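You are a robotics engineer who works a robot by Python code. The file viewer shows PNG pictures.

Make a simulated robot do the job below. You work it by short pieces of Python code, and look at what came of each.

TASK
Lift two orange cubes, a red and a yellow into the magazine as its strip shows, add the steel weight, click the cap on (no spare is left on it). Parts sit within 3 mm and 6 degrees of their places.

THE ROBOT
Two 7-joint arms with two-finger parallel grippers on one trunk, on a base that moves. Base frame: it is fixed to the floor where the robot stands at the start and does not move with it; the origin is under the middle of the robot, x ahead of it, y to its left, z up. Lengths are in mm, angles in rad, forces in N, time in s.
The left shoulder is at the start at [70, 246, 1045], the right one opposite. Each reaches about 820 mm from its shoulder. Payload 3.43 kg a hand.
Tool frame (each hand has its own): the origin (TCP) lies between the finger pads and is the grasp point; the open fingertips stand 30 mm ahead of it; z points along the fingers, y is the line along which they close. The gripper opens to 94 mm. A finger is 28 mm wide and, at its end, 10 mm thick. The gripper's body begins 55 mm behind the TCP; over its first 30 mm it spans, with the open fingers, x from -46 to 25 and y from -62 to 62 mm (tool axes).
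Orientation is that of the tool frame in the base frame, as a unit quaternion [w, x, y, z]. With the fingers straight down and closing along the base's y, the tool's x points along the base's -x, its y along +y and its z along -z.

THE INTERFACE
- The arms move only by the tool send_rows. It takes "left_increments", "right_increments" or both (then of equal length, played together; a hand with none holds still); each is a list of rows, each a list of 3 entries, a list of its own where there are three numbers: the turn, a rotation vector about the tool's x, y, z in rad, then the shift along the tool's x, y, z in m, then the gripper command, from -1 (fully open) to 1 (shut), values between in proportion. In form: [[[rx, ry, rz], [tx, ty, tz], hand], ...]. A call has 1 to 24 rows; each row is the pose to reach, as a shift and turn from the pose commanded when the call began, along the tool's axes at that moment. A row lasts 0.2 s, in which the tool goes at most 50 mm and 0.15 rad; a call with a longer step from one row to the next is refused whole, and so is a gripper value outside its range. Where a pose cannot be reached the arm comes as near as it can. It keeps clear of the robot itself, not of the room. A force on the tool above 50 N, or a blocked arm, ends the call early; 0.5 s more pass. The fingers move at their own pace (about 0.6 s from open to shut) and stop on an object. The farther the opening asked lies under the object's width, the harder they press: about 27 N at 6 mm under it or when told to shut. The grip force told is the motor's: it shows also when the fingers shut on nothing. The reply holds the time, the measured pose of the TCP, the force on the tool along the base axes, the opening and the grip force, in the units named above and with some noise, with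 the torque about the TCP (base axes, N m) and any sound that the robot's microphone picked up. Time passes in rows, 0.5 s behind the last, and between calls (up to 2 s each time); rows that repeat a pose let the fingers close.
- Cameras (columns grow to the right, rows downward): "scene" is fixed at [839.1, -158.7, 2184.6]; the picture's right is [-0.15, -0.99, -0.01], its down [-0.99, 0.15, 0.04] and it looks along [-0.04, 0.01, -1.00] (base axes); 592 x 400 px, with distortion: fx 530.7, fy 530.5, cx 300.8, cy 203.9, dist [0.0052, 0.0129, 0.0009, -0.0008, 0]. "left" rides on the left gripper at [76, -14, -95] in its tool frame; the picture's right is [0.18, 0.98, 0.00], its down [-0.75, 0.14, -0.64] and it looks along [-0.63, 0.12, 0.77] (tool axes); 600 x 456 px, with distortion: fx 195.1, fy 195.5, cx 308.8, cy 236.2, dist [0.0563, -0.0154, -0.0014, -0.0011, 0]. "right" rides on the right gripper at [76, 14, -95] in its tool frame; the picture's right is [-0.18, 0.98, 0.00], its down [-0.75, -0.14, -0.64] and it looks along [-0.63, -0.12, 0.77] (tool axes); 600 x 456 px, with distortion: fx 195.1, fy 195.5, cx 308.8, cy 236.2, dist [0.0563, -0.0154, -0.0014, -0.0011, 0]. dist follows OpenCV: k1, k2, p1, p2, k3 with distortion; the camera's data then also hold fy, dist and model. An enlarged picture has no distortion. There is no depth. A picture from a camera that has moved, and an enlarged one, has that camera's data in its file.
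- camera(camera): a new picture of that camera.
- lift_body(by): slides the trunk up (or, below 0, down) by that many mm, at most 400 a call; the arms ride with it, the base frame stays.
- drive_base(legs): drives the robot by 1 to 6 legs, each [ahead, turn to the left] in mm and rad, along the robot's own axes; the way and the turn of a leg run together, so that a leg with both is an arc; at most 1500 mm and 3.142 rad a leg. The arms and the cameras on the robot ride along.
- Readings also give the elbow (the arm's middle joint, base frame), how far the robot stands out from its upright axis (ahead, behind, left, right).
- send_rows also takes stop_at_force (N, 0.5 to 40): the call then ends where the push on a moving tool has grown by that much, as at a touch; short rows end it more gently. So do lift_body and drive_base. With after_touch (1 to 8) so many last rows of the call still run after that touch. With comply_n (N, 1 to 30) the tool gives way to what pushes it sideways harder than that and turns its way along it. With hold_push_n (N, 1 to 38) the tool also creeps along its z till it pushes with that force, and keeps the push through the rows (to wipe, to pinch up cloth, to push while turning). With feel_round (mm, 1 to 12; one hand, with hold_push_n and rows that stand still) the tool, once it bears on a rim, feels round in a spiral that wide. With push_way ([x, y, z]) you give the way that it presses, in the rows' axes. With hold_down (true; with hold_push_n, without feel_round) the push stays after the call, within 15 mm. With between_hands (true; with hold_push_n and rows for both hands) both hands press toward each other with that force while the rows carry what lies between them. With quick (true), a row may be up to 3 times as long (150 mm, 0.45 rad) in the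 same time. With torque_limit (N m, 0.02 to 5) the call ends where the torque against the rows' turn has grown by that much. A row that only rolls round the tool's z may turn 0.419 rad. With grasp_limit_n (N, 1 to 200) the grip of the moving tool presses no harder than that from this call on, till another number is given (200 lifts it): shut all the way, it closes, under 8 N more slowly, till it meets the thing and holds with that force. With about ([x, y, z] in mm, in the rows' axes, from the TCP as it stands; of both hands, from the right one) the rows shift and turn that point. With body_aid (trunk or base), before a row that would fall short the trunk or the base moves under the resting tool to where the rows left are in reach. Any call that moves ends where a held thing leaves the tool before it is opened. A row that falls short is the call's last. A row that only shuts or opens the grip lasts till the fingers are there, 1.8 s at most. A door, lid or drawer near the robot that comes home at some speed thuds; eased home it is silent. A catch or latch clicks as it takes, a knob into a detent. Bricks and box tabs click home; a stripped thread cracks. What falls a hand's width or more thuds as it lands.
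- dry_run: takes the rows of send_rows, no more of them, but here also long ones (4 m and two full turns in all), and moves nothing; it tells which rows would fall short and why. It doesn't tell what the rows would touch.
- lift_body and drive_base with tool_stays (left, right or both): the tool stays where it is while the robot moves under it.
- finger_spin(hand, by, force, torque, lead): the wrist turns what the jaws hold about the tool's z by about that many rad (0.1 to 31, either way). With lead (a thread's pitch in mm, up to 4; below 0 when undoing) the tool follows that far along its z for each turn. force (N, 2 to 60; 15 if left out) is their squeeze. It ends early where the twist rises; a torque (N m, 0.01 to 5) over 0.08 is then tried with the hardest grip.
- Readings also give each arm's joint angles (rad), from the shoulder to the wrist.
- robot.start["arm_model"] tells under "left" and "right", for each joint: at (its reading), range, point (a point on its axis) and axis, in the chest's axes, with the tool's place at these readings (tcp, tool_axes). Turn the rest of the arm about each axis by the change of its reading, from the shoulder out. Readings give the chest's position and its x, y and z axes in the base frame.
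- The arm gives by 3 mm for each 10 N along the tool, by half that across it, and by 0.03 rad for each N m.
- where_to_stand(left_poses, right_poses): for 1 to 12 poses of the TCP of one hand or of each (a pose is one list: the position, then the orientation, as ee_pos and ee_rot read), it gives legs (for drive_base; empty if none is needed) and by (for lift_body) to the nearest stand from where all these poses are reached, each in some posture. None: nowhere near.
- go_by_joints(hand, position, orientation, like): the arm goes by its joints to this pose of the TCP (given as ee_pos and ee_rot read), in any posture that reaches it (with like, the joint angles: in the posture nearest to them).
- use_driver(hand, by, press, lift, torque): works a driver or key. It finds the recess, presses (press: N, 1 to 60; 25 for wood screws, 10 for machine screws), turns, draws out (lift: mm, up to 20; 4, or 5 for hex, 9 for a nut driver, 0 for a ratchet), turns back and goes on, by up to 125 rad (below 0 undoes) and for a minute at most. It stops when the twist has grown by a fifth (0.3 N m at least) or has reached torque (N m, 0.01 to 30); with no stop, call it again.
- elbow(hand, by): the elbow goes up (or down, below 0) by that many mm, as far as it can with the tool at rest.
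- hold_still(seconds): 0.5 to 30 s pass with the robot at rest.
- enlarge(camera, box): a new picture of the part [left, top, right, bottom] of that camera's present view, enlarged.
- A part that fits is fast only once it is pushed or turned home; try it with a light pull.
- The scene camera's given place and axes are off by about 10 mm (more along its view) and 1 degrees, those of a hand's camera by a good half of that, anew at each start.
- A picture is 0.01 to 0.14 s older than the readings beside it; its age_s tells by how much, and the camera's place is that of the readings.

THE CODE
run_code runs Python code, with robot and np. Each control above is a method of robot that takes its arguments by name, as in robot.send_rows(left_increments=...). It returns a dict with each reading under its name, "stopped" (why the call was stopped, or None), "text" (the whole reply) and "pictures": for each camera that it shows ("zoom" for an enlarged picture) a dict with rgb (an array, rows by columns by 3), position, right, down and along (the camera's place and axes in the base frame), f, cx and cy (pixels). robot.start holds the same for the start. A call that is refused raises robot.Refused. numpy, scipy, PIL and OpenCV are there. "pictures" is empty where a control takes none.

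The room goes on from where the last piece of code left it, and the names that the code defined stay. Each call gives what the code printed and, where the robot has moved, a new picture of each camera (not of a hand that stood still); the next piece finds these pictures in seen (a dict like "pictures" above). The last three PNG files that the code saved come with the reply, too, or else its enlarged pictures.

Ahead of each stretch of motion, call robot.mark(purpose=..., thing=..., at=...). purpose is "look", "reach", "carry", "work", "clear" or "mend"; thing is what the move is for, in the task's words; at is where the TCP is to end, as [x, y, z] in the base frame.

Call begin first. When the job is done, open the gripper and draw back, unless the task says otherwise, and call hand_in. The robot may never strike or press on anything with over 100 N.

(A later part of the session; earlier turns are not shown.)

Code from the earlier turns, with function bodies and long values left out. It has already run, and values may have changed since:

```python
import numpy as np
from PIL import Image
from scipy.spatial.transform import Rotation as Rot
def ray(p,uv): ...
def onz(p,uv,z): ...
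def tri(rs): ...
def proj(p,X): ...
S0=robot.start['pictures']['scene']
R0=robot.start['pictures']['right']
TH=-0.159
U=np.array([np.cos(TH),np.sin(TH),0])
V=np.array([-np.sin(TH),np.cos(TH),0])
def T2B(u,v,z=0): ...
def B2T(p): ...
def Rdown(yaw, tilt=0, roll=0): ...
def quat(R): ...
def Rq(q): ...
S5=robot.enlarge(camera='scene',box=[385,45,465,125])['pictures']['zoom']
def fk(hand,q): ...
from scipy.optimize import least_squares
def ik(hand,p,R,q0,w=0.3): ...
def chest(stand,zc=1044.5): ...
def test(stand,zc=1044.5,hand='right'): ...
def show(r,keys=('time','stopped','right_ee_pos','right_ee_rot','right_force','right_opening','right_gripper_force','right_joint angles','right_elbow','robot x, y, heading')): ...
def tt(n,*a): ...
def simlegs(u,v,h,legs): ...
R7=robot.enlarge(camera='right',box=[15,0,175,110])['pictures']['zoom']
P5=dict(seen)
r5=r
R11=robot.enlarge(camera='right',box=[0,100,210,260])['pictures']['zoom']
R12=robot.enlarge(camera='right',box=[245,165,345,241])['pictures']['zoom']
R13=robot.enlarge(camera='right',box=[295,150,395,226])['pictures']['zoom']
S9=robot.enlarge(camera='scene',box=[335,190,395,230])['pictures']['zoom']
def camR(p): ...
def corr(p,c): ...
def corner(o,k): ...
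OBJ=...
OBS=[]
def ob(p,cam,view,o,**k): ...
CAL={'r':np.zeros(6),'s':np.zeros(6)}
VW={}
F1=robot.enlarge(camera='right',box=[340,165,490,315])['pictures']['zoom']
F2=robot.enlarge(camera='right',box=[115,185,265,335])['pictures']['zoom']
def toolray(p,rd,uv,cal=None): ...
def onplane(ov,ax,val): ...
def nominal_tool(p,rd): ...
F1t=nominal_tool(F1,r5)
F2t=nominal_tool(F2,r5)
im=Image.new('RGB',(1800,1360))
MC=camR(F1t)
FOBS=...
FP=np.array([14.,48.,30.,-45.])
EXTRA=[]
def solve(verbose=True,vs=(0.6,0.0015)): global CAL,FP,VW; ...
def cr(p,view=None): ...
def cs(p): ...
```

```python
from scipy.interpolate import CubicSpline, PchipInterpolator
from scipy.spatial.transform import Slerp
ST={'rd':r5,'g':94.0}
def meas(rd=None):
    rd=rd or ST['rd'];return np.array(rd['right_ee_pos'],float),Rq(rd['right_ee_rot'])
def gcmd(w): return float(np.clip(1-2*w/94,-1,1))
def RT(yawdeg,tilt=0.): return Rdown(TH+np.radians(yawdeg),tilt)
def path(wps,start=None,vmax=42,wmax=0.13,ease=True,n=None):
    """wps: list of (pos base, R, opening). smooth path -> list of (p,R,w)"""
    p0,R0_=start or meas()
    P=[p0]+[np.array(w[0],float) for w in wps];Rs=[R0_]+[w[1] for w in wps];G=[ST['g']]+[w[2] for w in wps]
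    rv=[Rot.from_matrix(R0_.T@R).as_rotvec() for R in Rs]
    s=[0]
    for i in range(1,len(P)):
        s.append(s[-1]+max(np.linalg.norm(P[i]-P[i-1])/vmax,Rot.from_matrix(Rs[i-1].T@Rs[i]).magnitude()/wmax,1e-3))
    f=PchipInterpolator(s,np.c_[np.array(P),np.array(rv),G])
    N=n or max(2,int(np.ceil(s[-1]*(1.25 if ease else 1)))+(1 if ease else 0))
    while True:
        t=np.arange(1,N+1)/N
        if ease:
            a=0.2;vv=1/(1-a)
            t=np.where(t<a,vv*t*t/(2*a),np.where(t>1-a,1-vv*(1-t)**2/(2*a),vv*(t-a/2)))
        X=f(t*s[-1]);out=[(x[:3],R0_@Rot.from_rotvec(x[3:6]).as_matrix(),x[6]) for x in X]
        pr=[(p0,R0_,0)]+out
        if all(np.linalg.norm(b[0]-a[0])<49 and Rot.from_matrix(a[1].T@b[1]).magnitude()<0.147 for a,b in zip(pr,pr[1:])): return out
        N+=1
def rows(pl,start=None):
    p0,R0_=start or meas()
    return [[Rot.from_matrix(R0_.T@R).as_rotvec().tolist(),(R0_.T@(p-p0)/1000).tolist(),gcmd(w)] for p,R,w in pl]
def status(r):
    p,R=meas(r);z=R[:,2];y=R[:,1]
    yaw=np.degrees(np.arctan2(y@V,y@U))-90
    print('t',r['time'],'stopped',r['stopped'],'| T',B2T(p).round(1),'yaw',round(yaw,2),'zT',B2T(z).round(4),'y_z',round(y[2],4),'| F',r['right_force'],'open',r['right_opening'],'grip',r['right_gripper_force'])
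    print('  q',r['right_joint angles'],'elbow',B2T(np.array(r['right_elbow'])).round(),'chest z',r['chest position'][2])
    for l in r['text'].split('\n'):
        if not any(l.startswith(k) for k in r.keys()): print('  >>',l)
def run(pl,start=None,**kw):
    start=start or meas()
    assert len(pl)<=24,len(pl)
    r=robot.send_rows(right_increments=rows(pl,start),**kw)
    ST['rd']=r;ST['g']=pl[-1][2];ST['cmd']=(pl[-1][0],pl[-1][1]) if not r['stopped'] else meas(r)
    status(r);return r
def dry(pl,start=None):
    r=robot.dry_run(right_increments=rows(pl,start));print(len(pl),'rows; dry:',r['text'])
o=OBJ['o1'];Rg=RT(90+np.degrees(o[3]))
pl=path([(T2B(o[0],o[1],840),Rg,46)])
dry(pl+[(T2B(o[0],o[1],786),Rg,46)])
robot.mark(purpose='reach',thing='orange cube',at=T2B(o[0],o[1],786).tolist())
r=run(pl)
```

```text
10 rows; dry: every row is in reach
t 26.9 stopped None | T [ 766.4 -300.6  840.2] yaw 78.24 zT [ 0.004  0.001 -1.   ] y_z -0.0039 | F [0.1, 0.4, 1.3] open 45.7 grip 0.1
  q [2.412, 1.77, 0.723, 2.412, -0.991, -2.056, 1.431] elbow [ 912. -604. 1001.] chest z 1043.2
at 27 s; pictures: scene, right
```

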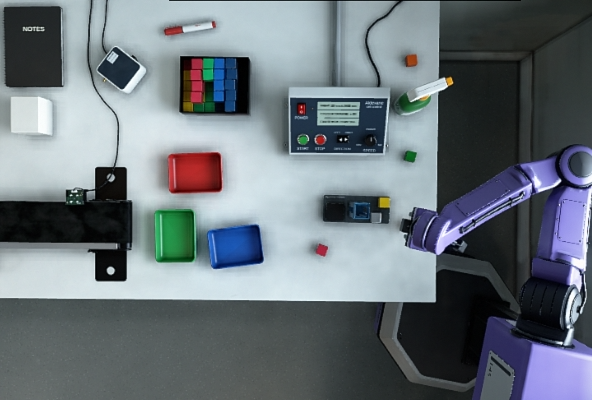

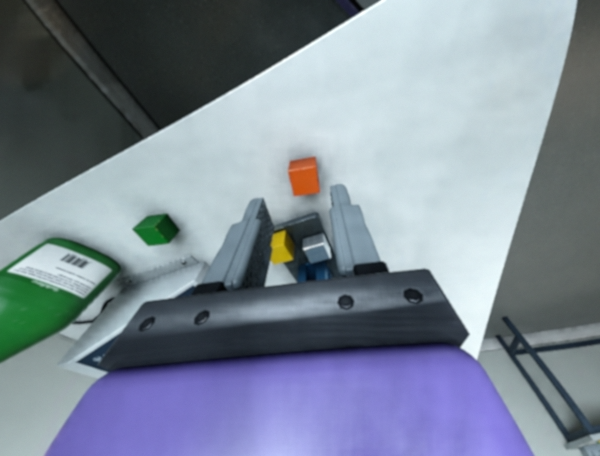

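```python
P6=dict(seen);r6=r
A1=robot.enlarge(camera='right',box=[255,140,355,216])['pictures']['zoom']
A2=robot.enlarge(camera='right',box=[255,208,355,284])['pictures']['zoom']
A3=robot.enlarge(camera='right',box=[0,190,200,342])['pictures']['zoom']
def tcpcam(p):
    R=camR(p)@MC.T;return np.array(p['position'])-R@np.array([76,14,-95.]),R
for p in [P6['right'],A1,A2,A3]: print(B2T(tcpcam(p)[0]))
for n,p in [('o1',A1),('yel',A2),('steel',A2)]:
    print(n,{k:proj(cr(p),corner(OBJ[n],k))[0].round().tolist() for k in ['BR','FR','FL','BL']})
```

```text
[ 764.885 -300.585  840.882]
[ 764.885 -300.585  840.882]
[ 764.885 -300.585  840.882]
[ 764.885 -300.585  840.882]
o1 {'BR': [195.0, 197.0], 'FR': [363.0, 168.0], 'FL': [388.0, 321.0], 'BL': [234.0, 346.0]}
yel {'BR': [47.0, 260.0], 'FR': [171.0, 224.0], 'FL': [229.0, 314.0], 'BL': [112.0, 346.0]}
steel {'BR': [282.0, 256.0], 'FR': [410.0, 220.0], 'FL': [452.0, 309.0], 'BL': [331.0, 340.0]}
at 27 s; pictures: 077_zoom.png, 078_zoom.png, 079_zoom.png
```

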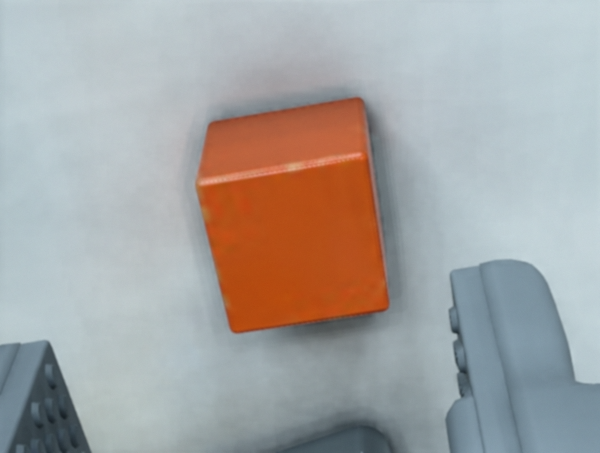

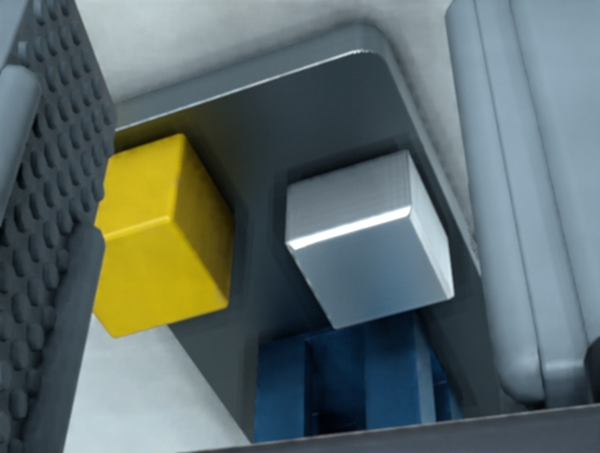

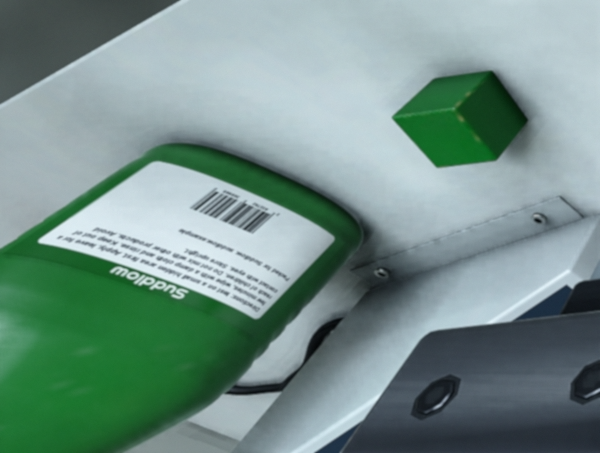

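```python
ob(A1,'r',6,'o1',BR=(196,183),FR=(366,155),FL=(389,309),BL=(232,334))
OBJ['o1b']=OBJ['o1']-np.array([0,0,25,0,0])
ob(A1,'r',6,'o1b',BR=(209,122),FR=(363,96))
EXTRA.append(lambda O:(O['o1']-O['o1b']-np.array([0,0,O['o1'][4],0,0]))/[.1,.1,.2,.002,.1])
ob(A2,'r',6,'yel',FR=(171,219),FL=(229,307),BL=(112,339))
ob(A2,'r',6,'steel',BR=(285,245),FR=(411,210),FL=(454,298),BL=(334,330))
ob(A2,'r',6,'magb',BR=(259,343),FR=(415,310))
solve()
print(VW)
```

```text
cal {'r': array([ 6.565, -1.573,  0.125, -0.   , -0.   , -0.003]), 's': array([ 4.811,  3.531, 28.787,  0.02 , -0.001, -0.005])} sd [0.338 0.529 1.911 0.002 0.002 0.002] FP [ 14.129  47.859  29.969 -44.081]
mag [ 804.1 -165.   885. ] yaw -1.0 size 36.9 sd [0.8 1.1 1.9]
magb [ 804.1 -165.2  753.1] yaw -1.1 size 36.9 sd [0.8 1.1 2. ]
yel [ 822.9 -235.3  778.3] yaw -1.0 size 25.7 sd [0.8 1.1 1.9]
steel [ 783.6 -214.5  771.6] yaw -0.6 size 26.0 sd [0.8 1.1 1.9]
o1 [ 763.4 -299.6  765.2] yaw -12.5 size 25.3 sd [0.8 1.  1.9]
red [694.5 -75.3 765.3] yaw -19.0 size 25.3 sd [0.8 1.2 1.9]
cap [ 796.7 -107.6  765.3] yaw -0.8 size 44.4 sd [0.9 1.2 2. ]
far [1196.1 -302.3  765.3] yaw 6.2 size 25.3 sd [1.8 1.9 1.9]
o1b [ 763.4 -299.6  740. ] yaw -12.5 size 25.3 sd [0.8 1.  2. ]
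rms 1.1459202181794785 fingers [[0.4, 0.9], [0.6, 1.1], [-0.2, -1.9], [2.4, 0.7], [-0.1, -0.8], [-1.2, 0.2]]
(5, 'mag', 'FR') [ 1.9 -3.5]
(5, 'cap', 'FR') [ 5.5 -3.2]
(6, 'magb', 'FR') [-4.5 -3. ]
{0: array([-0.541, -0.776,  0.493,  0.   , -0.   ,  0.001]), 1: array([ 1.051, -0.063, -0.18 , -0.   ,  0.001, -0.   ]), 4: array([ 0.081,  0.352, -1.668,  0.   , -0.   , -0.   ]), 5: array([ 0.046, -0.305, -0.15 ,  0.001,  0.   ,  0.   ]), 6: array([-0.144,  0.406,  0.296, -0.001, -0.001, -0.   ])}
at 27 s; pictures: none, as the robot has not moved
```

```python
def now():
    return tcpcam(robot.camera(camera='right')['pictures']['right'])
o=OBJ['o1'];Rg=RT(90+np.degrees(o[3]));st=tcpcam(A1)
pg=T2B(o[0],o[1],784.3)
pl=path([(pg,Rg,38)],st,vmax=25)
pl+=[(pg,Rg,0)]
robot.mark(purpose='reach',thing='orange cube',at=pg.tolist())
r=run(pl,st,grasp_limit_n=15)
```

```text
t 29.3 stopped None | T [ 764.5 -299.   784.3] yaw 77.51 zT [ 0.002  0.007 -1.   ] y_z -0.0001 | F [0.2, 0.2, 0.5] open 25.1 grip 13.3
  q [2.388, 1.758, 0.548, 2.386, -1.244, -1.841, 1.335] elbow [ 910. -605.  999.] chest z 1042.5
at 29 s; pictures: scene, right
```

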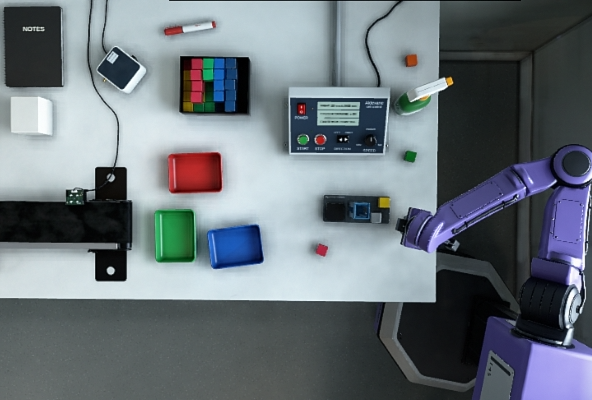

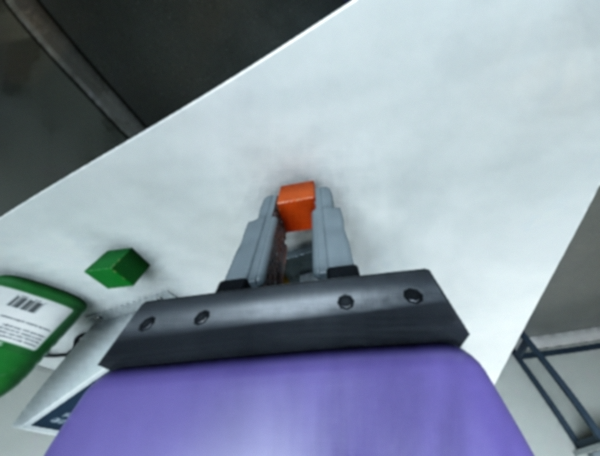

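```python
B1=robot.enlarge(camera='right',box=[250,168,350,244])['pictures']['zoom']
st=tcpcam(B1);print(B2T(st[0]))
m=OBJ['mag'];Rm=RT(90+np.degrees(m[3]))
pl=path([(T2B(765,-295,850),RT(80),0),(T2B(782,-240,945),RT(86),0),(T2B(m[0],m[1],957),Rm,0)],st)
dry(pl,st)
robot.mark(purpose='carry',thing='orange cube',at=T2B(m[0],m[1],918).tolist())
r=run(pl,st)
B2=robot.enlarge(camera='right',box=[245,140,365,231])['pictures']['zoom']
print(B2T(tcpcam(B2)[0]))
```

```text
[ 763.702 -298.419  784.228]
9 rows; dry: every row is in reach
t 31.3 stopped stopped in row 9 (right hand): the held thing left the tool; the commanded pose is now the measured one | T [ 789.6 -217.4  954.5] yaw 86.77 zT [-0.003 -0.006 -1.   ] y_z 0.0022 | F [0.5, -0.9, 0.0] open 5.1 grip 0.0
  q [2.539, 1.333, 0.815, 2.032, -0.616, -2.047, 1.204] elbow [ 911. -524. 1108.] chest z 1045.3
[ 788.684 -218.457  955.601]
at 32 s; pictures: scene, right, 082_zoom.png, 085_zoom.png
```

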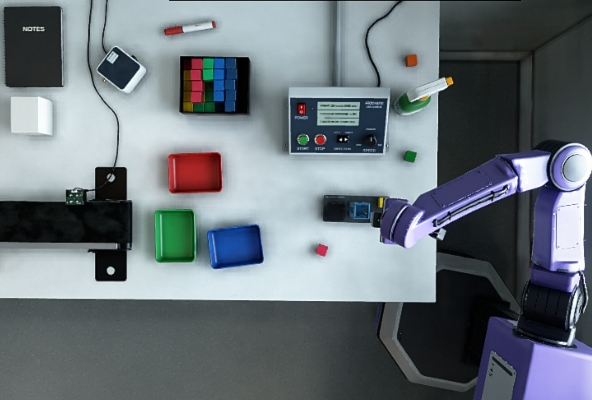

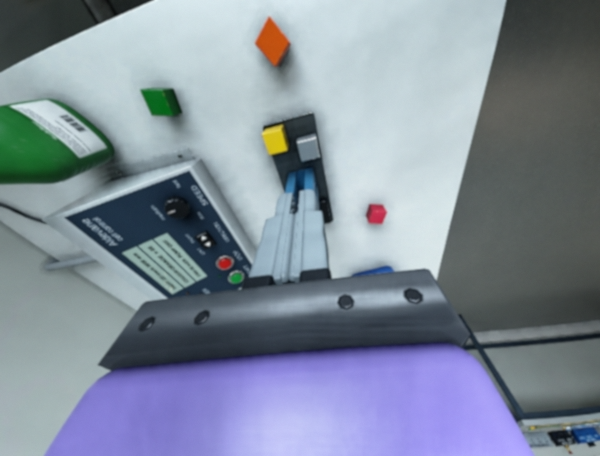

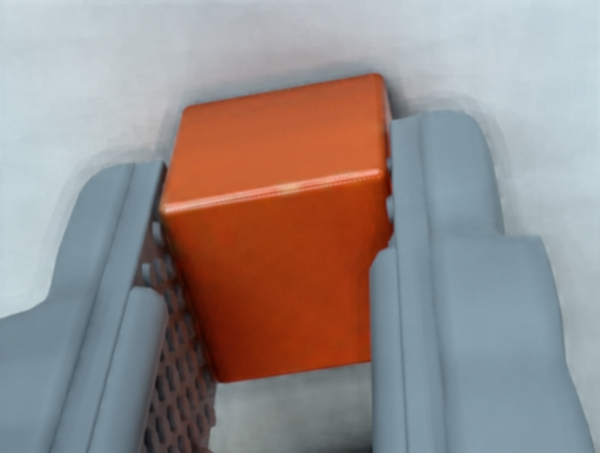

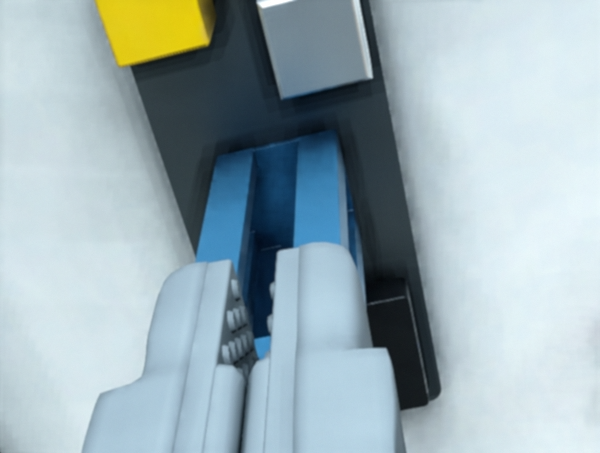

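```python
r7=r;P7=dict(seen)
print(r['text'])
C1=robot.enlarge(camera='right',box=[222,5,322,81])['pictures']['zoom']
C2=robot.enlarge(camera='right',box=[240,105,340,181])['pictures']['zoom']
for n,p in [('yel',C2),('steel',C2),('magb',C2)]:
    print(n,{k:proj(cr(p),corner(OBJ[n],k))[0].round().tolist() for k in ['BR','FR','FL','BL']})
```

```text
time: 31.3
left_ee_pos: [32.5, -8.0, 1105.3]
left_ee_rot: [0.001, -0.582, 0.813, 0.0]
left_force: [-0.1, -0.9, 0.7]
left_ft_torque: [0.04, 0.0, -0.01]
left_opening: 94.0
left_gripper_force: 0.0
left_joint angles: [2.663, -0.054, -0.654, 1.292, 0.888, -1.803, -0.044]
left_elbow: [111.2, -331.0, 1292.2]
right_ee_pos: [745.2, -339.7, 954.5]
right_ee_rot: [-0.003, -0.627, 0.779, -0.001]
right_force: [0.5, -0.9, 0.0]
right_ft_torque: [0.03, -0.04, -0.02]
right_opening: 5.1
right_gripper_force: 0.0
right_joint angles: [2.539, 1.333, 0.815, 2.032, -0.616, -2.047, 1.204]
right_elbow: [816.4, -661.3, 1107.7]
right joints allow a turn about the tool's z of: [1.92, -4.363]
trunk travel left (down, up): [-625.0, 215.0]
robot x, y, heading: [275.3, -625.4, 1.242]
stands out: [551.0, 272.0, 494.0, 596.0]
chest position: [276.7, -627.3, 1045.3]
chest axes: [[0.3228, 0.9465, 0.0019], [-0.9465, 0.3228, 0.0007], [0.0, -0.002, 1.0]]
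heard: thud
stops so far: 2
stopped in row 9 (right hand): the held thing left the tool; the commanded pose is now the measured one
yel {'BR': [125.0, 166.0], 'FR': [243.0, 135.0], 'FL': [280.0, 264.0], 'BL': [168.0, 291.0]}
steel {'BR': [335.0, 213.0], 'FR': [453.0, 184.0], 'FL': [476.0, 305.0], 'BL': [366.0, 331.0]}
magb {'BR': [290.0, 398.0], 'FR': [431.0, 367.0], 'FL': [460.0, 499.0], 'BL': [328.0, 526.0]}
at 32 s; pictures: 087_zoom.png, 088_zoom.png
```

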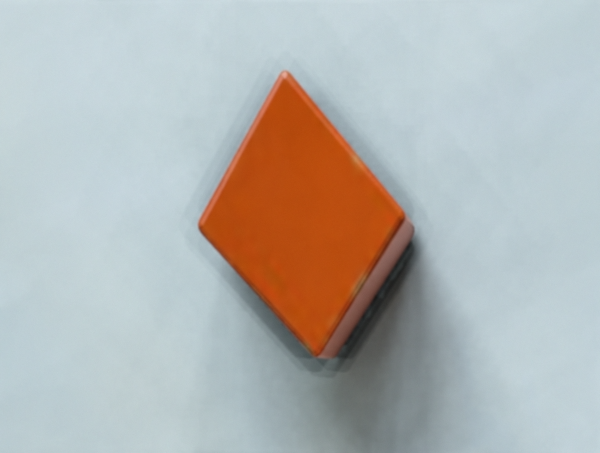

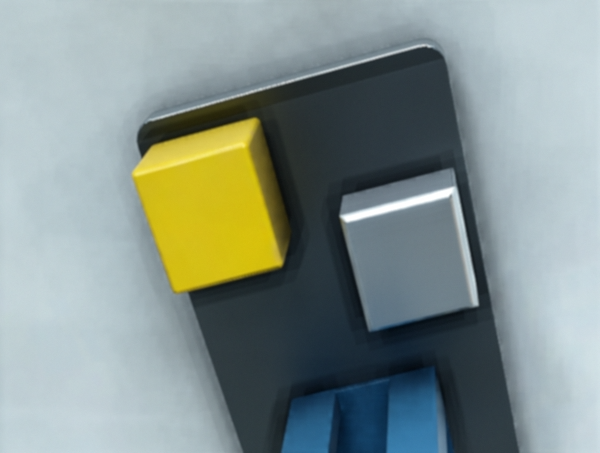

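```python
def status(r):
    p,R=meas(r);z=R[:,2];y=R[:,1]
    yaw=np.degrees(np.arctan2(y@V,y@U))-90
    print('t',r['time'],'stopped',r['stopped'],'| T',B2T(p).round(1),'yaw',round(yaw,2),'zT',B2T(z).round(4),'y_z',round(y[2],4),'| F',r['right_force'],'M',r['right_ft_torque'],'open',r['right_opening'],'grip',r['right_gripper_force'])
    print('  q',r['right_joint angles'],'elbow',B2T(np.array(r['right_elbow'])).round(),'chest z',r['chest position'][2])
    for l in r['text'].split('\n'):
        if not l.startswith(('time','left_','right_','trunk tr','robot x','stands','chest','stops so')): print('  >>',l)
ob(C2,'r',7,'yel',BR=(132,175),FR=(249,143),FL=(284,267),BL=(174,294))
ob(C2,'r',7,'steel',BR=(339,217),FR=(456,188),FL=(479,306),BL=(369,333))
ob(C2,'r',7,'magb',BR=(292,398),FR=(434,367))
ob(B2,'r',7,'magb',BR=(217,154),FR=(335,130))
solve()
def sq(p,uvs,z,view=None):
    X=np.array([B2T(onz(cr(p,view),uv,z)) for uv in uvs]);c=X.mean(0)
    d=np.roll(X,-1,0)-X;a=np.arctan2(d[:,1],d[:,0]);yaw=np.angle(np.exp(4j*a).sum())/4
    print('centre',c.round(1),'yaw',round(np.degrees(yaw),1),'sides',np.linalg.norm(d,axis=1).round(1));return c,yaw
c1,y1=sq(C1,[(285,68),(406,216),(318,359),(197,228)],765,7)
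```

```text
cal {'r': array([ 6.443, -1.543, -0.112, -0.   ,  0.001, -0.003]), 's': array([ 5.769,  3.188, 29.33 ,  0.02 , -0.002, -0.006])} sd [0.333 0.525 1.899 0.002 0.002 0.002] FP [ 14.152  47.929  29.986 -44.182]
mag [ 803.9 -164.6  884.6] yaw -0.9 size 37.0 sd [0.7 1.1 1.9]
magb [ 803.9 -165.   752.2] yaw -1.0 size 37.1 sd [0.7 1.1 1.9]
yel [ 822.7 -234.6  777.7] yaw -0.9 size 25.5 sd [0.7 1.1 1.9]
steel [ 783.3 -214.1  771. ] yaw -0.5 size 26.0 sd [0.7 1.  1.9]
o1 [ 763.3 -299.3  764.7] yaw -12.4 size 25.3 sd [0.7 1.  1.9]
red [694.1 -74.9 764.7] yaw -19.0 size 25.3 sd [0.8 1.1 1.9]
cap [ 796.3 -107.2  764.7] yaw -0.7 size 44.4 sd [0.8 1.2 2. ]
far [1195.9 -301.3  764.7] yaw 6.2 size 25.3 sd [1.7 1.9 1.9]
o1b [ 763.2 -299.3  739.3] yaw -12.5 size 25.3 sd [0.7 1.  1.9]
rms 1.4431999247557377 fingers [[0.3, 1.0], [0.5, 1.1], [-0.4, -1.8], [2.2, 0.7], [-0.0, -0.8], [-1.1, 0.1]]
(5, 'mag', 'FR') [ 1.7 -3.9]
(5, 'cap', 'FR') [ 5.4 -3.4]
(6, 'magb', 'FR') [-5.4 -5.1]
(7, 'yel', 'BR') [-0.7 -3.9]
(7, 'magb', 'BR') [5.3 8.9]
(7, 'magb', 'FR') [3.2 6.6]
centre [ 795.5 -319.3  765. ] yaw 33.6 sides [25.3 25.2 25.5 25.6]
at 32 s; pictures: none, as the robot has not moved
```

```python
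print(B2T(tcpcam(B2)[0]),B2T(tcpcam(C2)[0]))
OBS[:]=[o for o in OBS if o[0] is not B2]
st=tcpcam(C2);ST['g']=5
Rg=RT(90+np.degrees(y1));pg=T2B(c1[0],c1[1],779)
pl=path([(T2B(794,-300,900),RT(112),46),(T2B(c1[0],c1[1],825),Rg,46),(pg,Rg,40)],st,vmax=36)
pl+=[(pg,Rg,40),(pg,Rg,0)]
dry(pl,st)
robot.mark(purpose='mend',thing='orange cube',at=pg.tolist())
r=run(pl,st,grasp_limit_n=200)
```

```text
[ 788.684 -218.457  955.601] [ 788.038 -216.518  953.284]
12 rows; dry: every row is in reach
t 34.6 stopped None | T [ 796.5 -319.6  778.3] yaw -236.24 zT [-0.001  0.003 -1.   ] y_z -0.0006 | F [-0.1, -0.8, 0.7] M [0.03, -0.02, 0.01] open 25.0 grip 26.4
  q [2.559, 2.135, 0.478, 2.37, -1.237, -2.217, 0.485] elbow [ 867. -644.  910.] chest z 1046.2
  >> right joints allow a turn about the tool's z of: [2.618, -3.665]
at 35 s; pictures: scene, right
```

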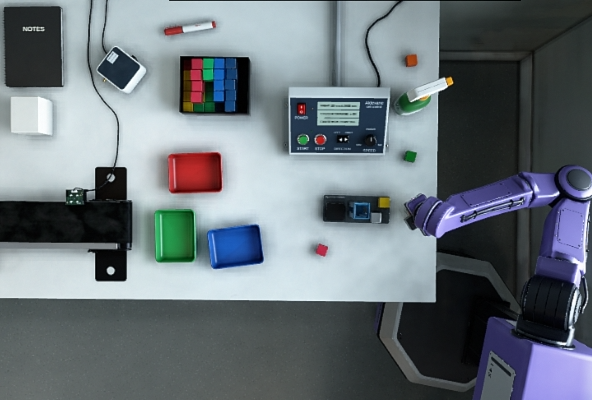

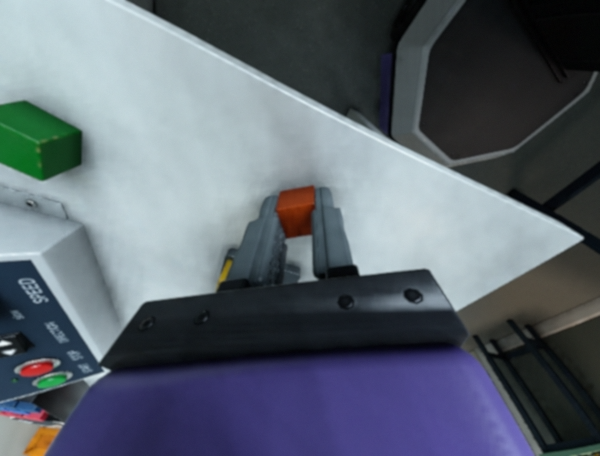

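```python
D1=robot.enlarge(camera='right',box=[250,168,350,244])['pictures']['zoom']
st=tcpcam(D1);print(B2T(st[0]))
m=OBJ['mag']
robot.mark(purpose='carry',thing='orange cube',at=T2B(m[0],m[1],918).tolist())
pl=path([(T2B(795,-315,830),RT(118),0)],st,vmax=25)
r=run(pl,st)
D2=robot.enlarge(camera='right',box=[250,168,350,244])['pictures']['zoom']
```

```text
[ 796.115 -319.872  778.422]
t 36.0 stopped None | T [ 796.4 -316.1  830.6] yaw -242.09 zT [-0.002  0.005 -1.   ] y_z -0.0009 | F [0.0, 0.6, -0.6] M [0.0, -0.04, 0.0] open 25.0 grip 27.1
  q [2.517, 1.993, 0.66, 2.4, -0.991, -2.271, 0.71] elbow [ 886. -632.  947.] chest z 1045.1
  >> right joints allow a turn about the tool's z of: [2.443, -4.014]
at 36 s; pictures: scene, right, 092_zoom.png, 094_zoom.png
```

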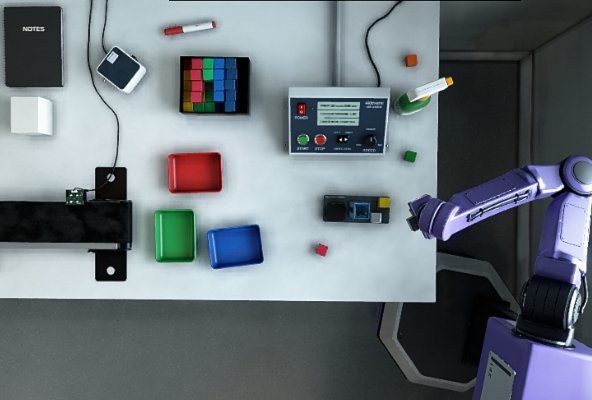

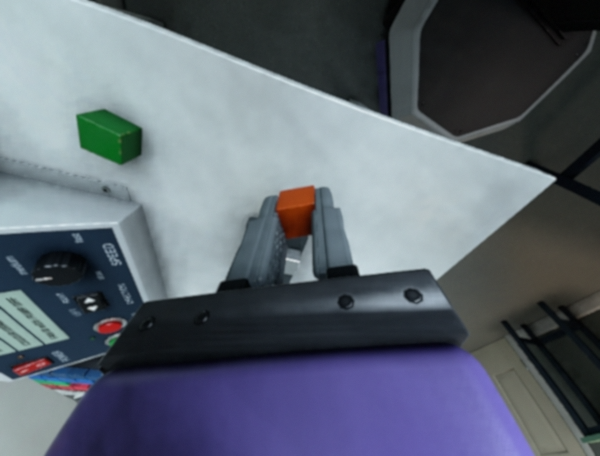

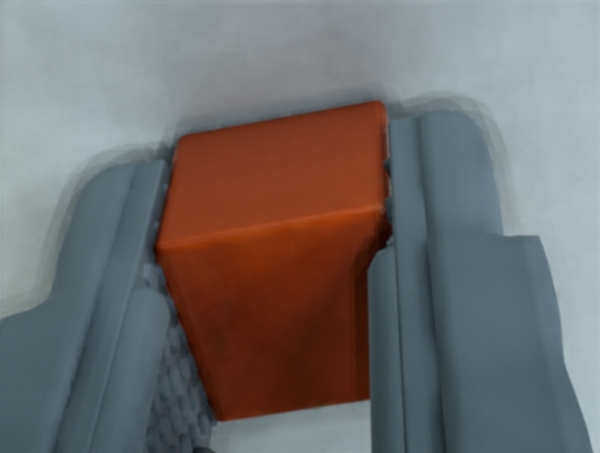

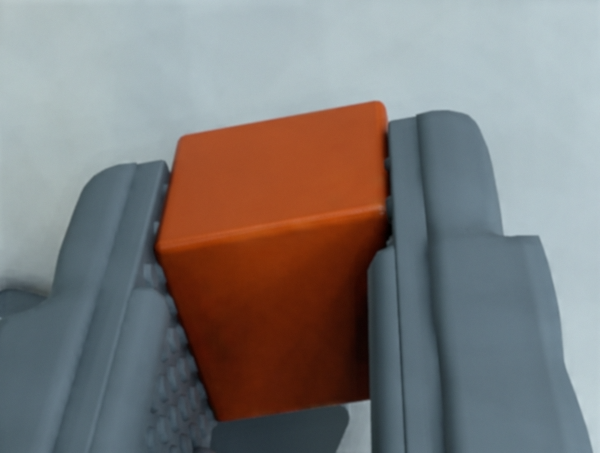

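```python
st=now();Rm=RT(90+np.degrees(m[3]))
pl=path([(T2B(798,-265,925),RT(101),0),(T2B(802,-205,950),RT(92),0),(T2B(m[0],m[1],946),Rm,0)],st,vmax=30)
dry(pl,st)
r=run(pl,st)
```

```text
10 rows; dry: every row is in reach
t 38.5 stopped None | T [ 803.9 -163.8  946.6] yaw 88.97 zT [ 0.004  0.007 -1.   ] y_z -0.0036 | F [0.3, 0.1, -0.1] M [-0.02, -0.02, -0.03] open 25.0 grip 27.4
  q [2.414, 1.173, 0.84, 1.831, -0.668, -1.89, 0.995] elbow [ 900. -489. 1131.] chest z 1045.1
  >> right joints allow a turn about the tool's z of: [3.491, -4.189]
at 39 s; pictures: scene, right
```

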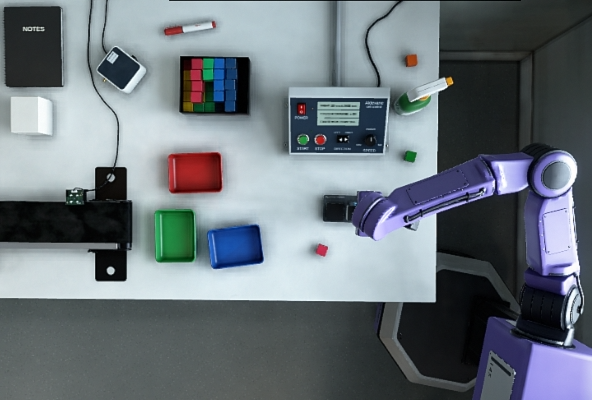

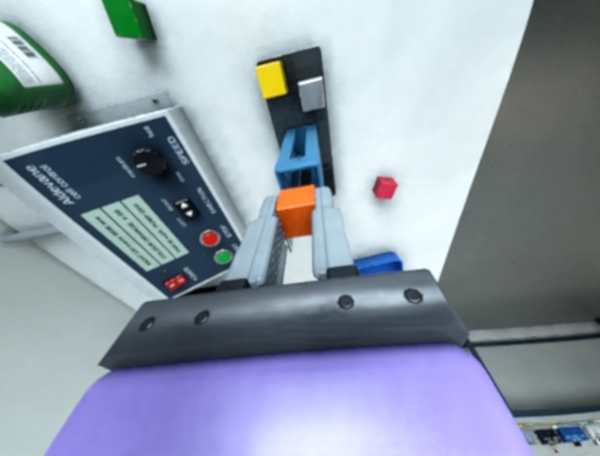

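```python
E1=robot.enlarge(camera='right',box=[250,150,350,226])['pictures']['zoom']
print(B2T(tcpcam(E1)[0]),B2T(tcpcam(seen['right'])[0]))
print({k:proj(cr(E1),corner(OBJ['mag'],k))[0].round().tolist() for k in ['BR','FR','FL','BL']})
```

```text
[ 803.879 -163.75   946.669] [ 803.879 -163.75   946.669]
{'BR': [148.0, 124.0], 'FR': [417.0, 75.0], 'FL': [453.0, 315.0], 'BL': [217.0, 352.0]}
at 39 s; pictures: 100_zoom.png
```

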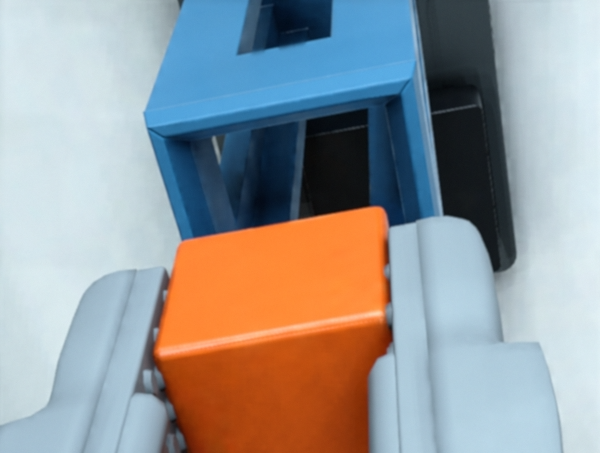

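```python
def toolcam(p):
    q=dict(p);q['position']=np.array([76,14,-95.]);q['right'],q['down'],q['along']=MC.T
    return corr(q,CAL['r'])
def inhand(p,pts,dims=(25,25,25),x0=(0,0,26,0),sy=1.0,sp=0.05):
    q=toolcam(p)
    def f(x):
        R=Rot.from_euler('y',x[3]).as_matrix()
        r=[proj(q,x[:3]+R@(np.array(k)*np.array(dims)/2))[0]-uv for k,uv in pts]
        return np.r_[np.concatenate(r)/2,x[1]/sy,(x[3]-x0[3])/sp]
    s=least_squares(f,np.array(x0,float));print('in hand',s.x[:3].round(2),'pitch deg',np.degrees(s.x[3]).round(2),'res',(2*s.fun[:-2]).round(1));return s.x
h1=inhand(D2,[((1,-1,1),(178,136)),((1,1,1),(385,99)),((1,-1,-1),(155,250)),((1,1,-1),(386,207)),((-1,-1,-1),(218,421))],dims=(24.7,25,24.7))
E2=robot.enlarge(camera='right',box=[240,45,340,121])['pictures']['zoom']
E3=robot.enlarge(camera='right',box=[250,110,350,186])['pictures']['zoom']
E4=robot.enlarge(camera='right',box=[335,150,435,226])['pictures']['zoom']
for n,p in [('yel',E2),('steel',E2),('magb',E3),('red',E4),('cap',E1)]:
    print(n,{k:proj(cr(p),corner(OBJ[n],k))[0].round().tolist() for k in ['BR','FR','FL','BL']})
print(B2T(tcpcam(E2)[0]))
```

```text
in hand [ 1.91  0.34 23.66] pitch deg 0.79 res [ 2.  -1.  -1.4  1.1 -0.6 -2.4  2.8  3.1 -3.3 -0.9]
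yel {'BR': [99.0, 136.0], 'FR': [244.0, 100.0], 'FL': [283.0, 284.0], 'BL': [147.0, 315.0]}
steel {'BR': [353.0, 225.0], 'FR': [496.0, 190.0], 'FL': [516.0, 360.0], 'BL': [382.0, 390.0]}
magb {'BR': [228.0, 119.0], 'FR': [394.0, 85.0], 'FL': [419.0, 258.0], 'BL': [266.0, 287.0]}
red {'BR': [283.0, 195.0], 'FR': [380.0, 208.0], 'FL': [340.0, 296.0], 'BL': [248.0, 284.0]}
cap {'BR': [299.0, 137.0], 'FR': [481.0, 104.0], 'FL': [501.0, 269.0], 'BL': [334.0, 296.0]}
[ 803.879 -163.75   946.669]
at 39 s; pictures: 101_zoom.png, 102_zoom.png, 103_zoom.png
```

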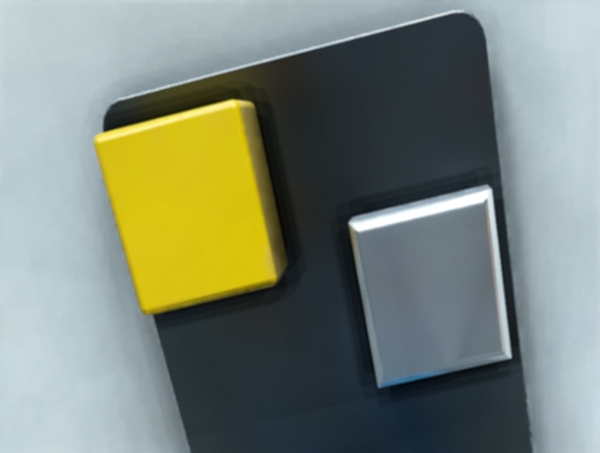

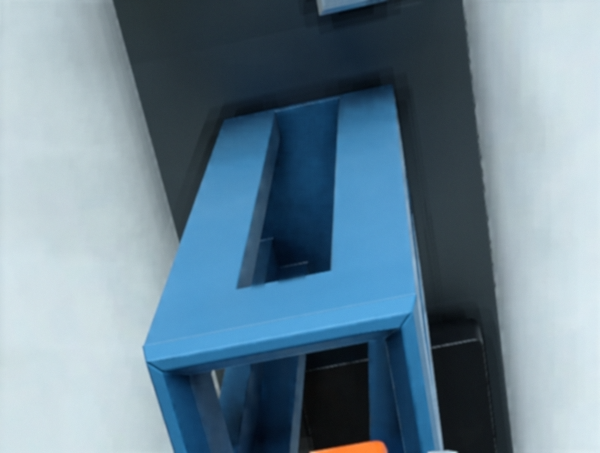

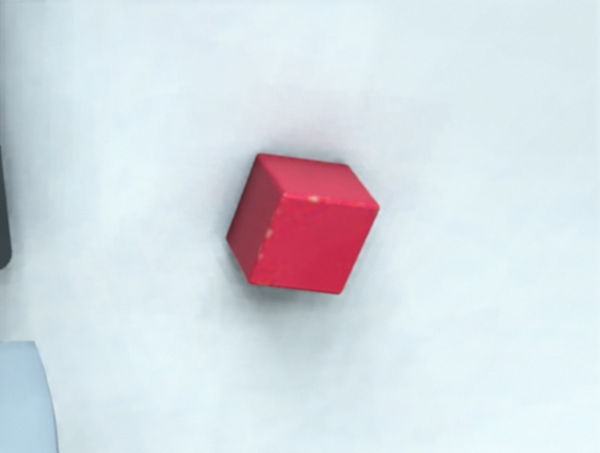

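```python
def crops(L,name='c.png',half=50,sc=6,gain=1.0):
    W=2*half*sc;im=Image.new('RGB',(W*min(len(L),2),W*((len(L)+1)//2)))
    for i,(p,c) in enumerate(L):
        a=np.clip(p['rgb'].astype(float)*gain,0,255).astype(np.uint8)
        im.paste(Image.fromarray(a).crop((c[0]-half,c[1]-half,c[0]+half,c[1]+half)).resize((W,W),Image.BICUBIC),((i%2)*W,(i//2)*W))
    im.save(name)
crops([(E1,(175,135)),(E1,(400,95)),(S9,(205,145)),(S9,(322,270))],gain=1.3)
```

```text
at 39 s; pictures: c.png
```

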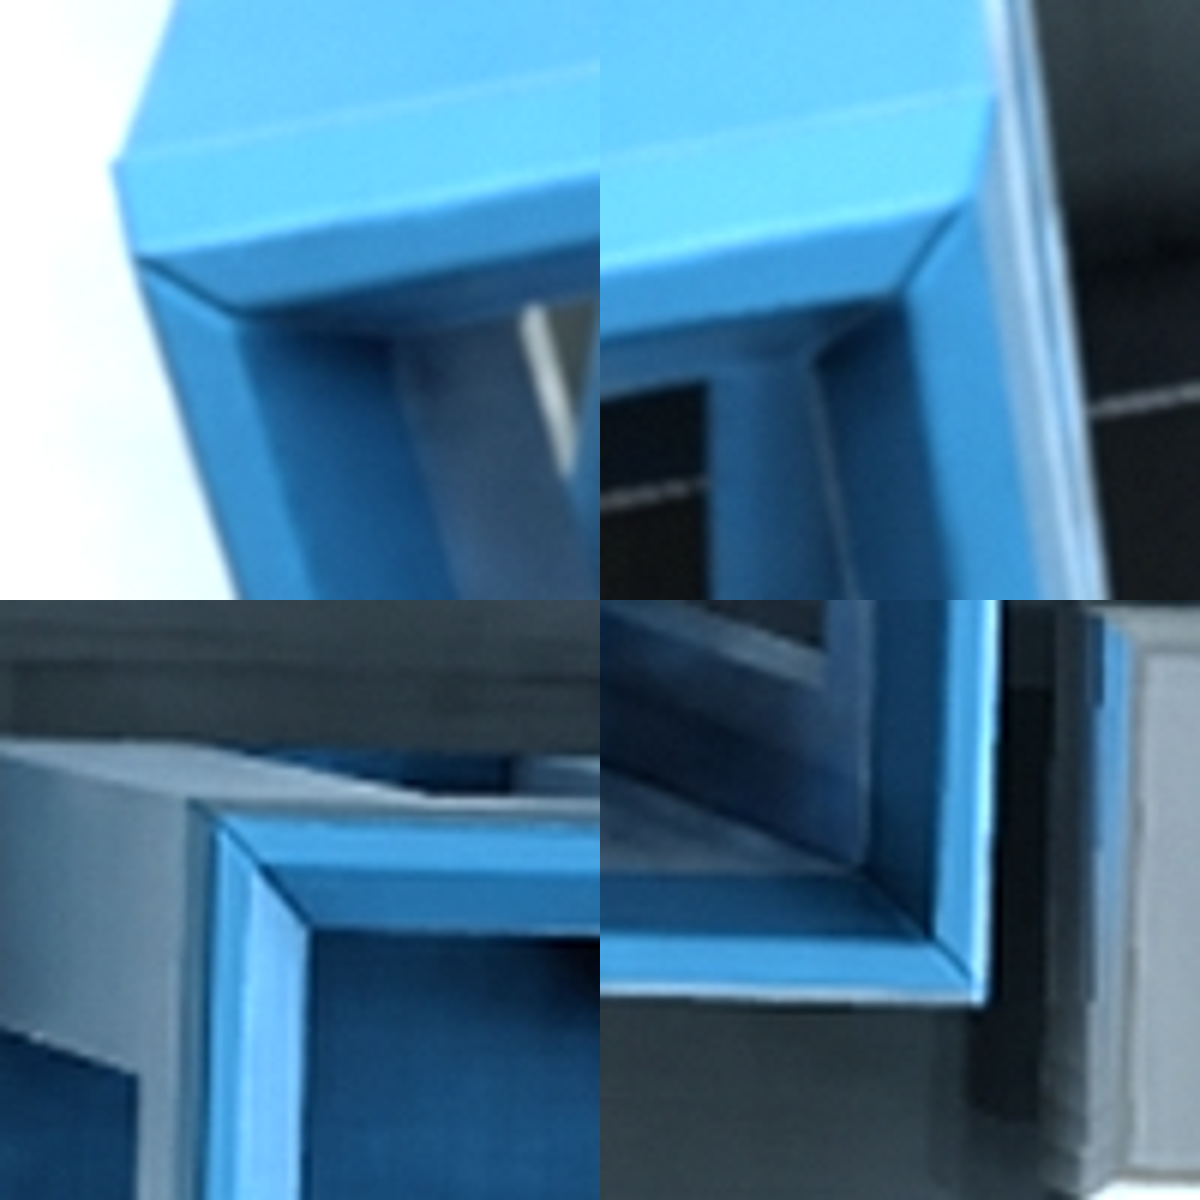

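```python
crops([(R12,(150,180)),(R12,(245,150)),(R12,(195,260)),(R12,(285,232)),(S9,(325,145)),(S9,(200,268))],half=30,sc=8,gain=1.2)
```

```text
at 39 s; pictures: c.png
```

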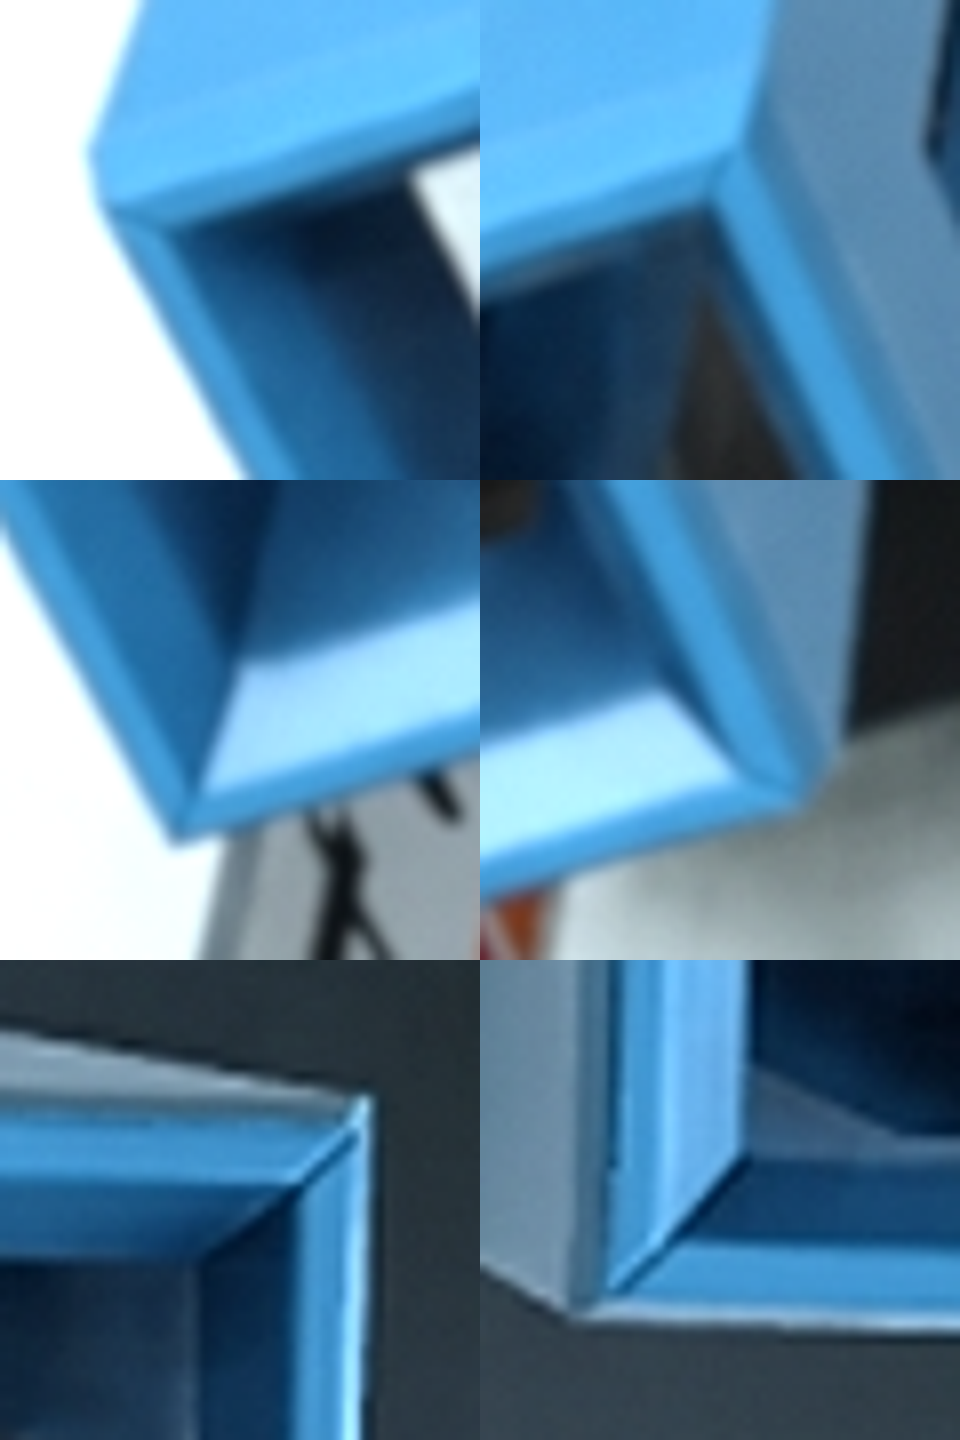

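```python
OBS[:]=[o for o in OBS if o[3]!='mag']
m=OBJ['mag']
OBJ['magi']=m+[0,0,0,0,-4];OBJ['mago']=m+[0,0,-2,0,1];OBJ['magw']=m+[0,0,-5,0,-9]
ob(E1,'r',8,'mago',BR=(144.2,112.2),FR=(416.2,60));ob(E1,'r',8,'mag',BR=(148.3,128),FR=(412,78));ob(E1,'r',8,'magi',BR=(164.5,138),FR=(400.5,93.3));ob(E1,'r',8,'magw',BR=(190.3,142),FR=(385,105))
ob(S9,'s',-1,'mago',BL=(186.3,128.8),BR=(341.5,132.1),FL=(181.3,282.6));ob(S9,'s',-1,'mag',BL=(191.2,132),FR=(336.2,286.3),BR=(339.8,136),FL=(185.9,280.5))
ob(S9,'s',-1,'magi',BL=(198.7,138.8),FR=(327.3,276.3),BR=(332.3,143.3),FL=(193.5,273));ob(S9,'s',-1,'magw',BL=(206.3,149.2),FR=(315.7,265.3),BR=(320,152.5),FL=(203.5,262.1))
ob(R12,'r',5,'mago',BR=(130.9,169.4),FL=(300.3,237));ob(R12,'r',5,'mag',BR=(132.9,175.9),FR=(247.3,138.8),BL=(186.9,276.3),FL=(295.6,242.6))
ob(R12,'r',5,'magi',BR=(141,178.8),FR=(243.5,144.6),BL=(190,269.6),FL=(288.1,239.1));ob(R12,'r',5,'magw',BL=(194.8,253.4))
ob(E3,'r',8,'magb',BR=(223,119),FR=(392,85))
ob(E2,'r',8,'yel',BR=(94,137),FR=(238,102),FL=(279,286),BL=(144,317))
ob(E2,'r',8,'steel',BR=(348,221),FR=(493,188),FL=(513,358),BL=(378,388))
ob(E4,'r',8,'red',BR=(282,194),FR=(380,206),FL=(340,295),BL=(249,285))
for n in ['magi','mago','magw']:
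    EXTRA.append(lambda O,n=n:(O[n]-O['mag'])[[0,1,3]]/[.05,.05,.001])
EXTRA.append(lambda O:[(O['magi'][2]-O['mag'][2])/.05,(O['mago'][4]-O['magb'][4])/.1])
# the old tie of the rim's size to the foot's size no longer applies
import inspect
_solve_src=None
def solve(verbose=True,vs=(0.8,0.0015)):
    global CAL,VW,FP
    names=list(OBJ);views=sorted({o[2] for o in OBS if o[2]>=0})
    x0=np.r_[CAL['r'],CAL['s'],np.concatenate([OBJ[n] for n in names]),np.concatenate([VW.get(v,np.zeros(6)) for v in views]),FP]
    n0=12+5*len(names)
    def unp(x): return {'r':x[:6],'s':x[6:12]},{n:x[12+5*i:17+5*i] for i,n in enumerate(names)},{v:x[n0+6*i:n0+6*i+6] for i,v in enumerate(views)},x[-4:]
    def pj(q,X):
        X=X-q['position'];return np.array([X@q['right'],X@q['down']])/(X@q['along'])*q['f']+[q['cx'],q['cy']]
    def f(x,det=False):
        cal,O,vw,fp=unp(x);res=[];cache={}
        for p,cam,view,o,k,uv in OBS:
            if id(p) not in cache: cache[id(p)]=corr(p,cal[cam]+(vw[view] if view>=0 else 0))
            res.append((pj(cache[id(p)],corner(O[o],k))-uv)/1.5)
        for p,(a,b,c),uv in FOBS:
            if id(p) not in cache: cache[id(p)]=corr(p,cal['r'])
            res.append((pj(cache[id(p)],np.array([a*fp[0],b*fp[1],fp[2+c]]))-uv)/1.5)
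        if det: return np.array(res)*1.5
        pr=[cal['r'][:3]/4,cal['r'][3:]/0.008,cal['s'][:3]/[10,10,20],cal['s'][3:]/0.017,(fp[:3]-[14,48,30])/[.5,1,.5]]
        for v in views:
            sc=2.5 if v<5 else 1.0
            pr+=[vw[v][:3]/vs[0]/sc,vw[v][3:]/vs[1]]
        pr+=[(O['mag'][[0,1,3]]-O['magb'][[0,1,3]])/[.2,.2,.002],[(O['o1'][2]-O['red'][2])/.2,(O['far'][2]-O['red'][2])/.2]]
        for e in EXTRA: pr.append(np.atleast_1d(e(O)))
        return np.r_[np.concatenate(res),np.concatenate(pr)]
    s=least_squares(f,x0,x_scale='jac',loss='soft_l1',f_scale=2)
    CAL,O,VW,FP=unp(s.x)
    for n in names: OBJ[n]=O[n].copy()
    if verbose:
        sd=np.sqrt(np.diag(np.linalg.pinv(s.jac.T@s.jac)))
        print('cal',CAL,'sd',sd[:6],'FP',FP)
        for i,n in enumerate(names): print(n,OBJ[n][:3].round(1),'yaw',round(np.degrees(OBJ[n][3]),1),'size',round(OBJ[n][4],1),'sd',sd[12+5*i:15+5*i].round(1))
        e=f(s.x,True);print('rms',np.sqrt((e**2).mean()),'fingers',e[-6:].round(1).tolist())
        for o,ee in zip(OBS,e):
            if np.abs(ee).max()>3.5: print(o[2:5],ee.round(1))
solve()
print(VW[8])
def truepose(p,view):
    return tcpcam(corr(p,VW[view]))
p8,R8_=truepose(E1,8);m=OBJ['mag']
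print('tcp',B2T(p8),'mag in tool',R8_.T@(T2B(*m[:3])-p8))
h1=inhand(D2,[((1,-1,1),(178,136)),((1,1,1),(385,99)),((1,-1,-1),(155,250)),((1,1,-1),(386,207)),((-1,-1,-1),(218,421))],dims=(25.2,25.4,25.2))
```

```text
cal {'r': array([ 6.431, -1.42 ,  0.196,  0.001,  0.001, -0.003]), 's': array([ 9.75 ,  3.326, 28.314,  0.02 , -0.005, -0.008])} sd [0.31  0.516 1.918 0.002 0.002 0.002] FP [ 14.103  47.81   29.972 -44.09 ]
mag [ 803.8 -164.9  885.6] yaw -0.8 size 36.1 sd [0.6 1.1 1.8]
magb [ 803.8 -165.   752.7] yaw -0.9 size 37.5 sd [0.7 1.1 1.9]
yel [ 822.9 -234.6  777.4] yaw -0.8 size 25.5 sd [0.7 1.1 1.9]
steel [ 783.4 -214.4  771.1] yaw -0.6 size 26.0 sd [0.6 1.  1.9]
o1 [ 763.4 -299.3  764.7] yaw -12.4 size 25.3 sd [0.7 1.  1.9]
red [694.  -75.1 764.8] yaw -18.8 size 25.3 sd [0.7 1.1 1.9]
cap [ 796.2 -107.3  764.7] yaw -0.7 size 44.4 sd [0.8 1.1 2. ]
far [1196.2 -300.5  764.8] yaw 6.3 size 25.3 sd [1.7 1.8 1.9]
o1b [ 763.4 -299.3  739.4] yaw -12.5 size 25.3 sd [0.7 1.  1.9]
magi [ 803.8 -164.9  885.6] yaw -0.8 size 32.5 sd [0.6 1.1 1.8]
mago [ 803.8 -164.9  881.7] yaw -0.8 size 37.6 sd [0.6 1.1 1.8]
magw [ 803.8 -164.9  881.9] yaw -0.8 size 27.5 sd [0.6 1.1 1.8]
rms 1.0323739207431475 fingers [[0.1, 1.1], [0.6, 1.2], [-0.5, -1.9], [2.3, 0.7], [0.1, -1.0], [-1.2, 0.2]]
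(5, 'cap', 'FR') [ 5.9 -3.3]
(6, 'magb', 'FR') [-3.7 -3.9]
[ 0.32   0.068  0.189  0.001 -0.     0.002]
tcp [ 803.623 -163.574  946.525] mag in tool [ 1.582  0.008 60.928]
in hand [ 0.43 -0.06 25.98] pitch deg 0.8 res [ 2.2 -1.2 -1.6  0.9 -0.5 -2.5  2.6  3.  -3.  -0.4]
at 39 s; pictures: none, as the robot has not moved
```

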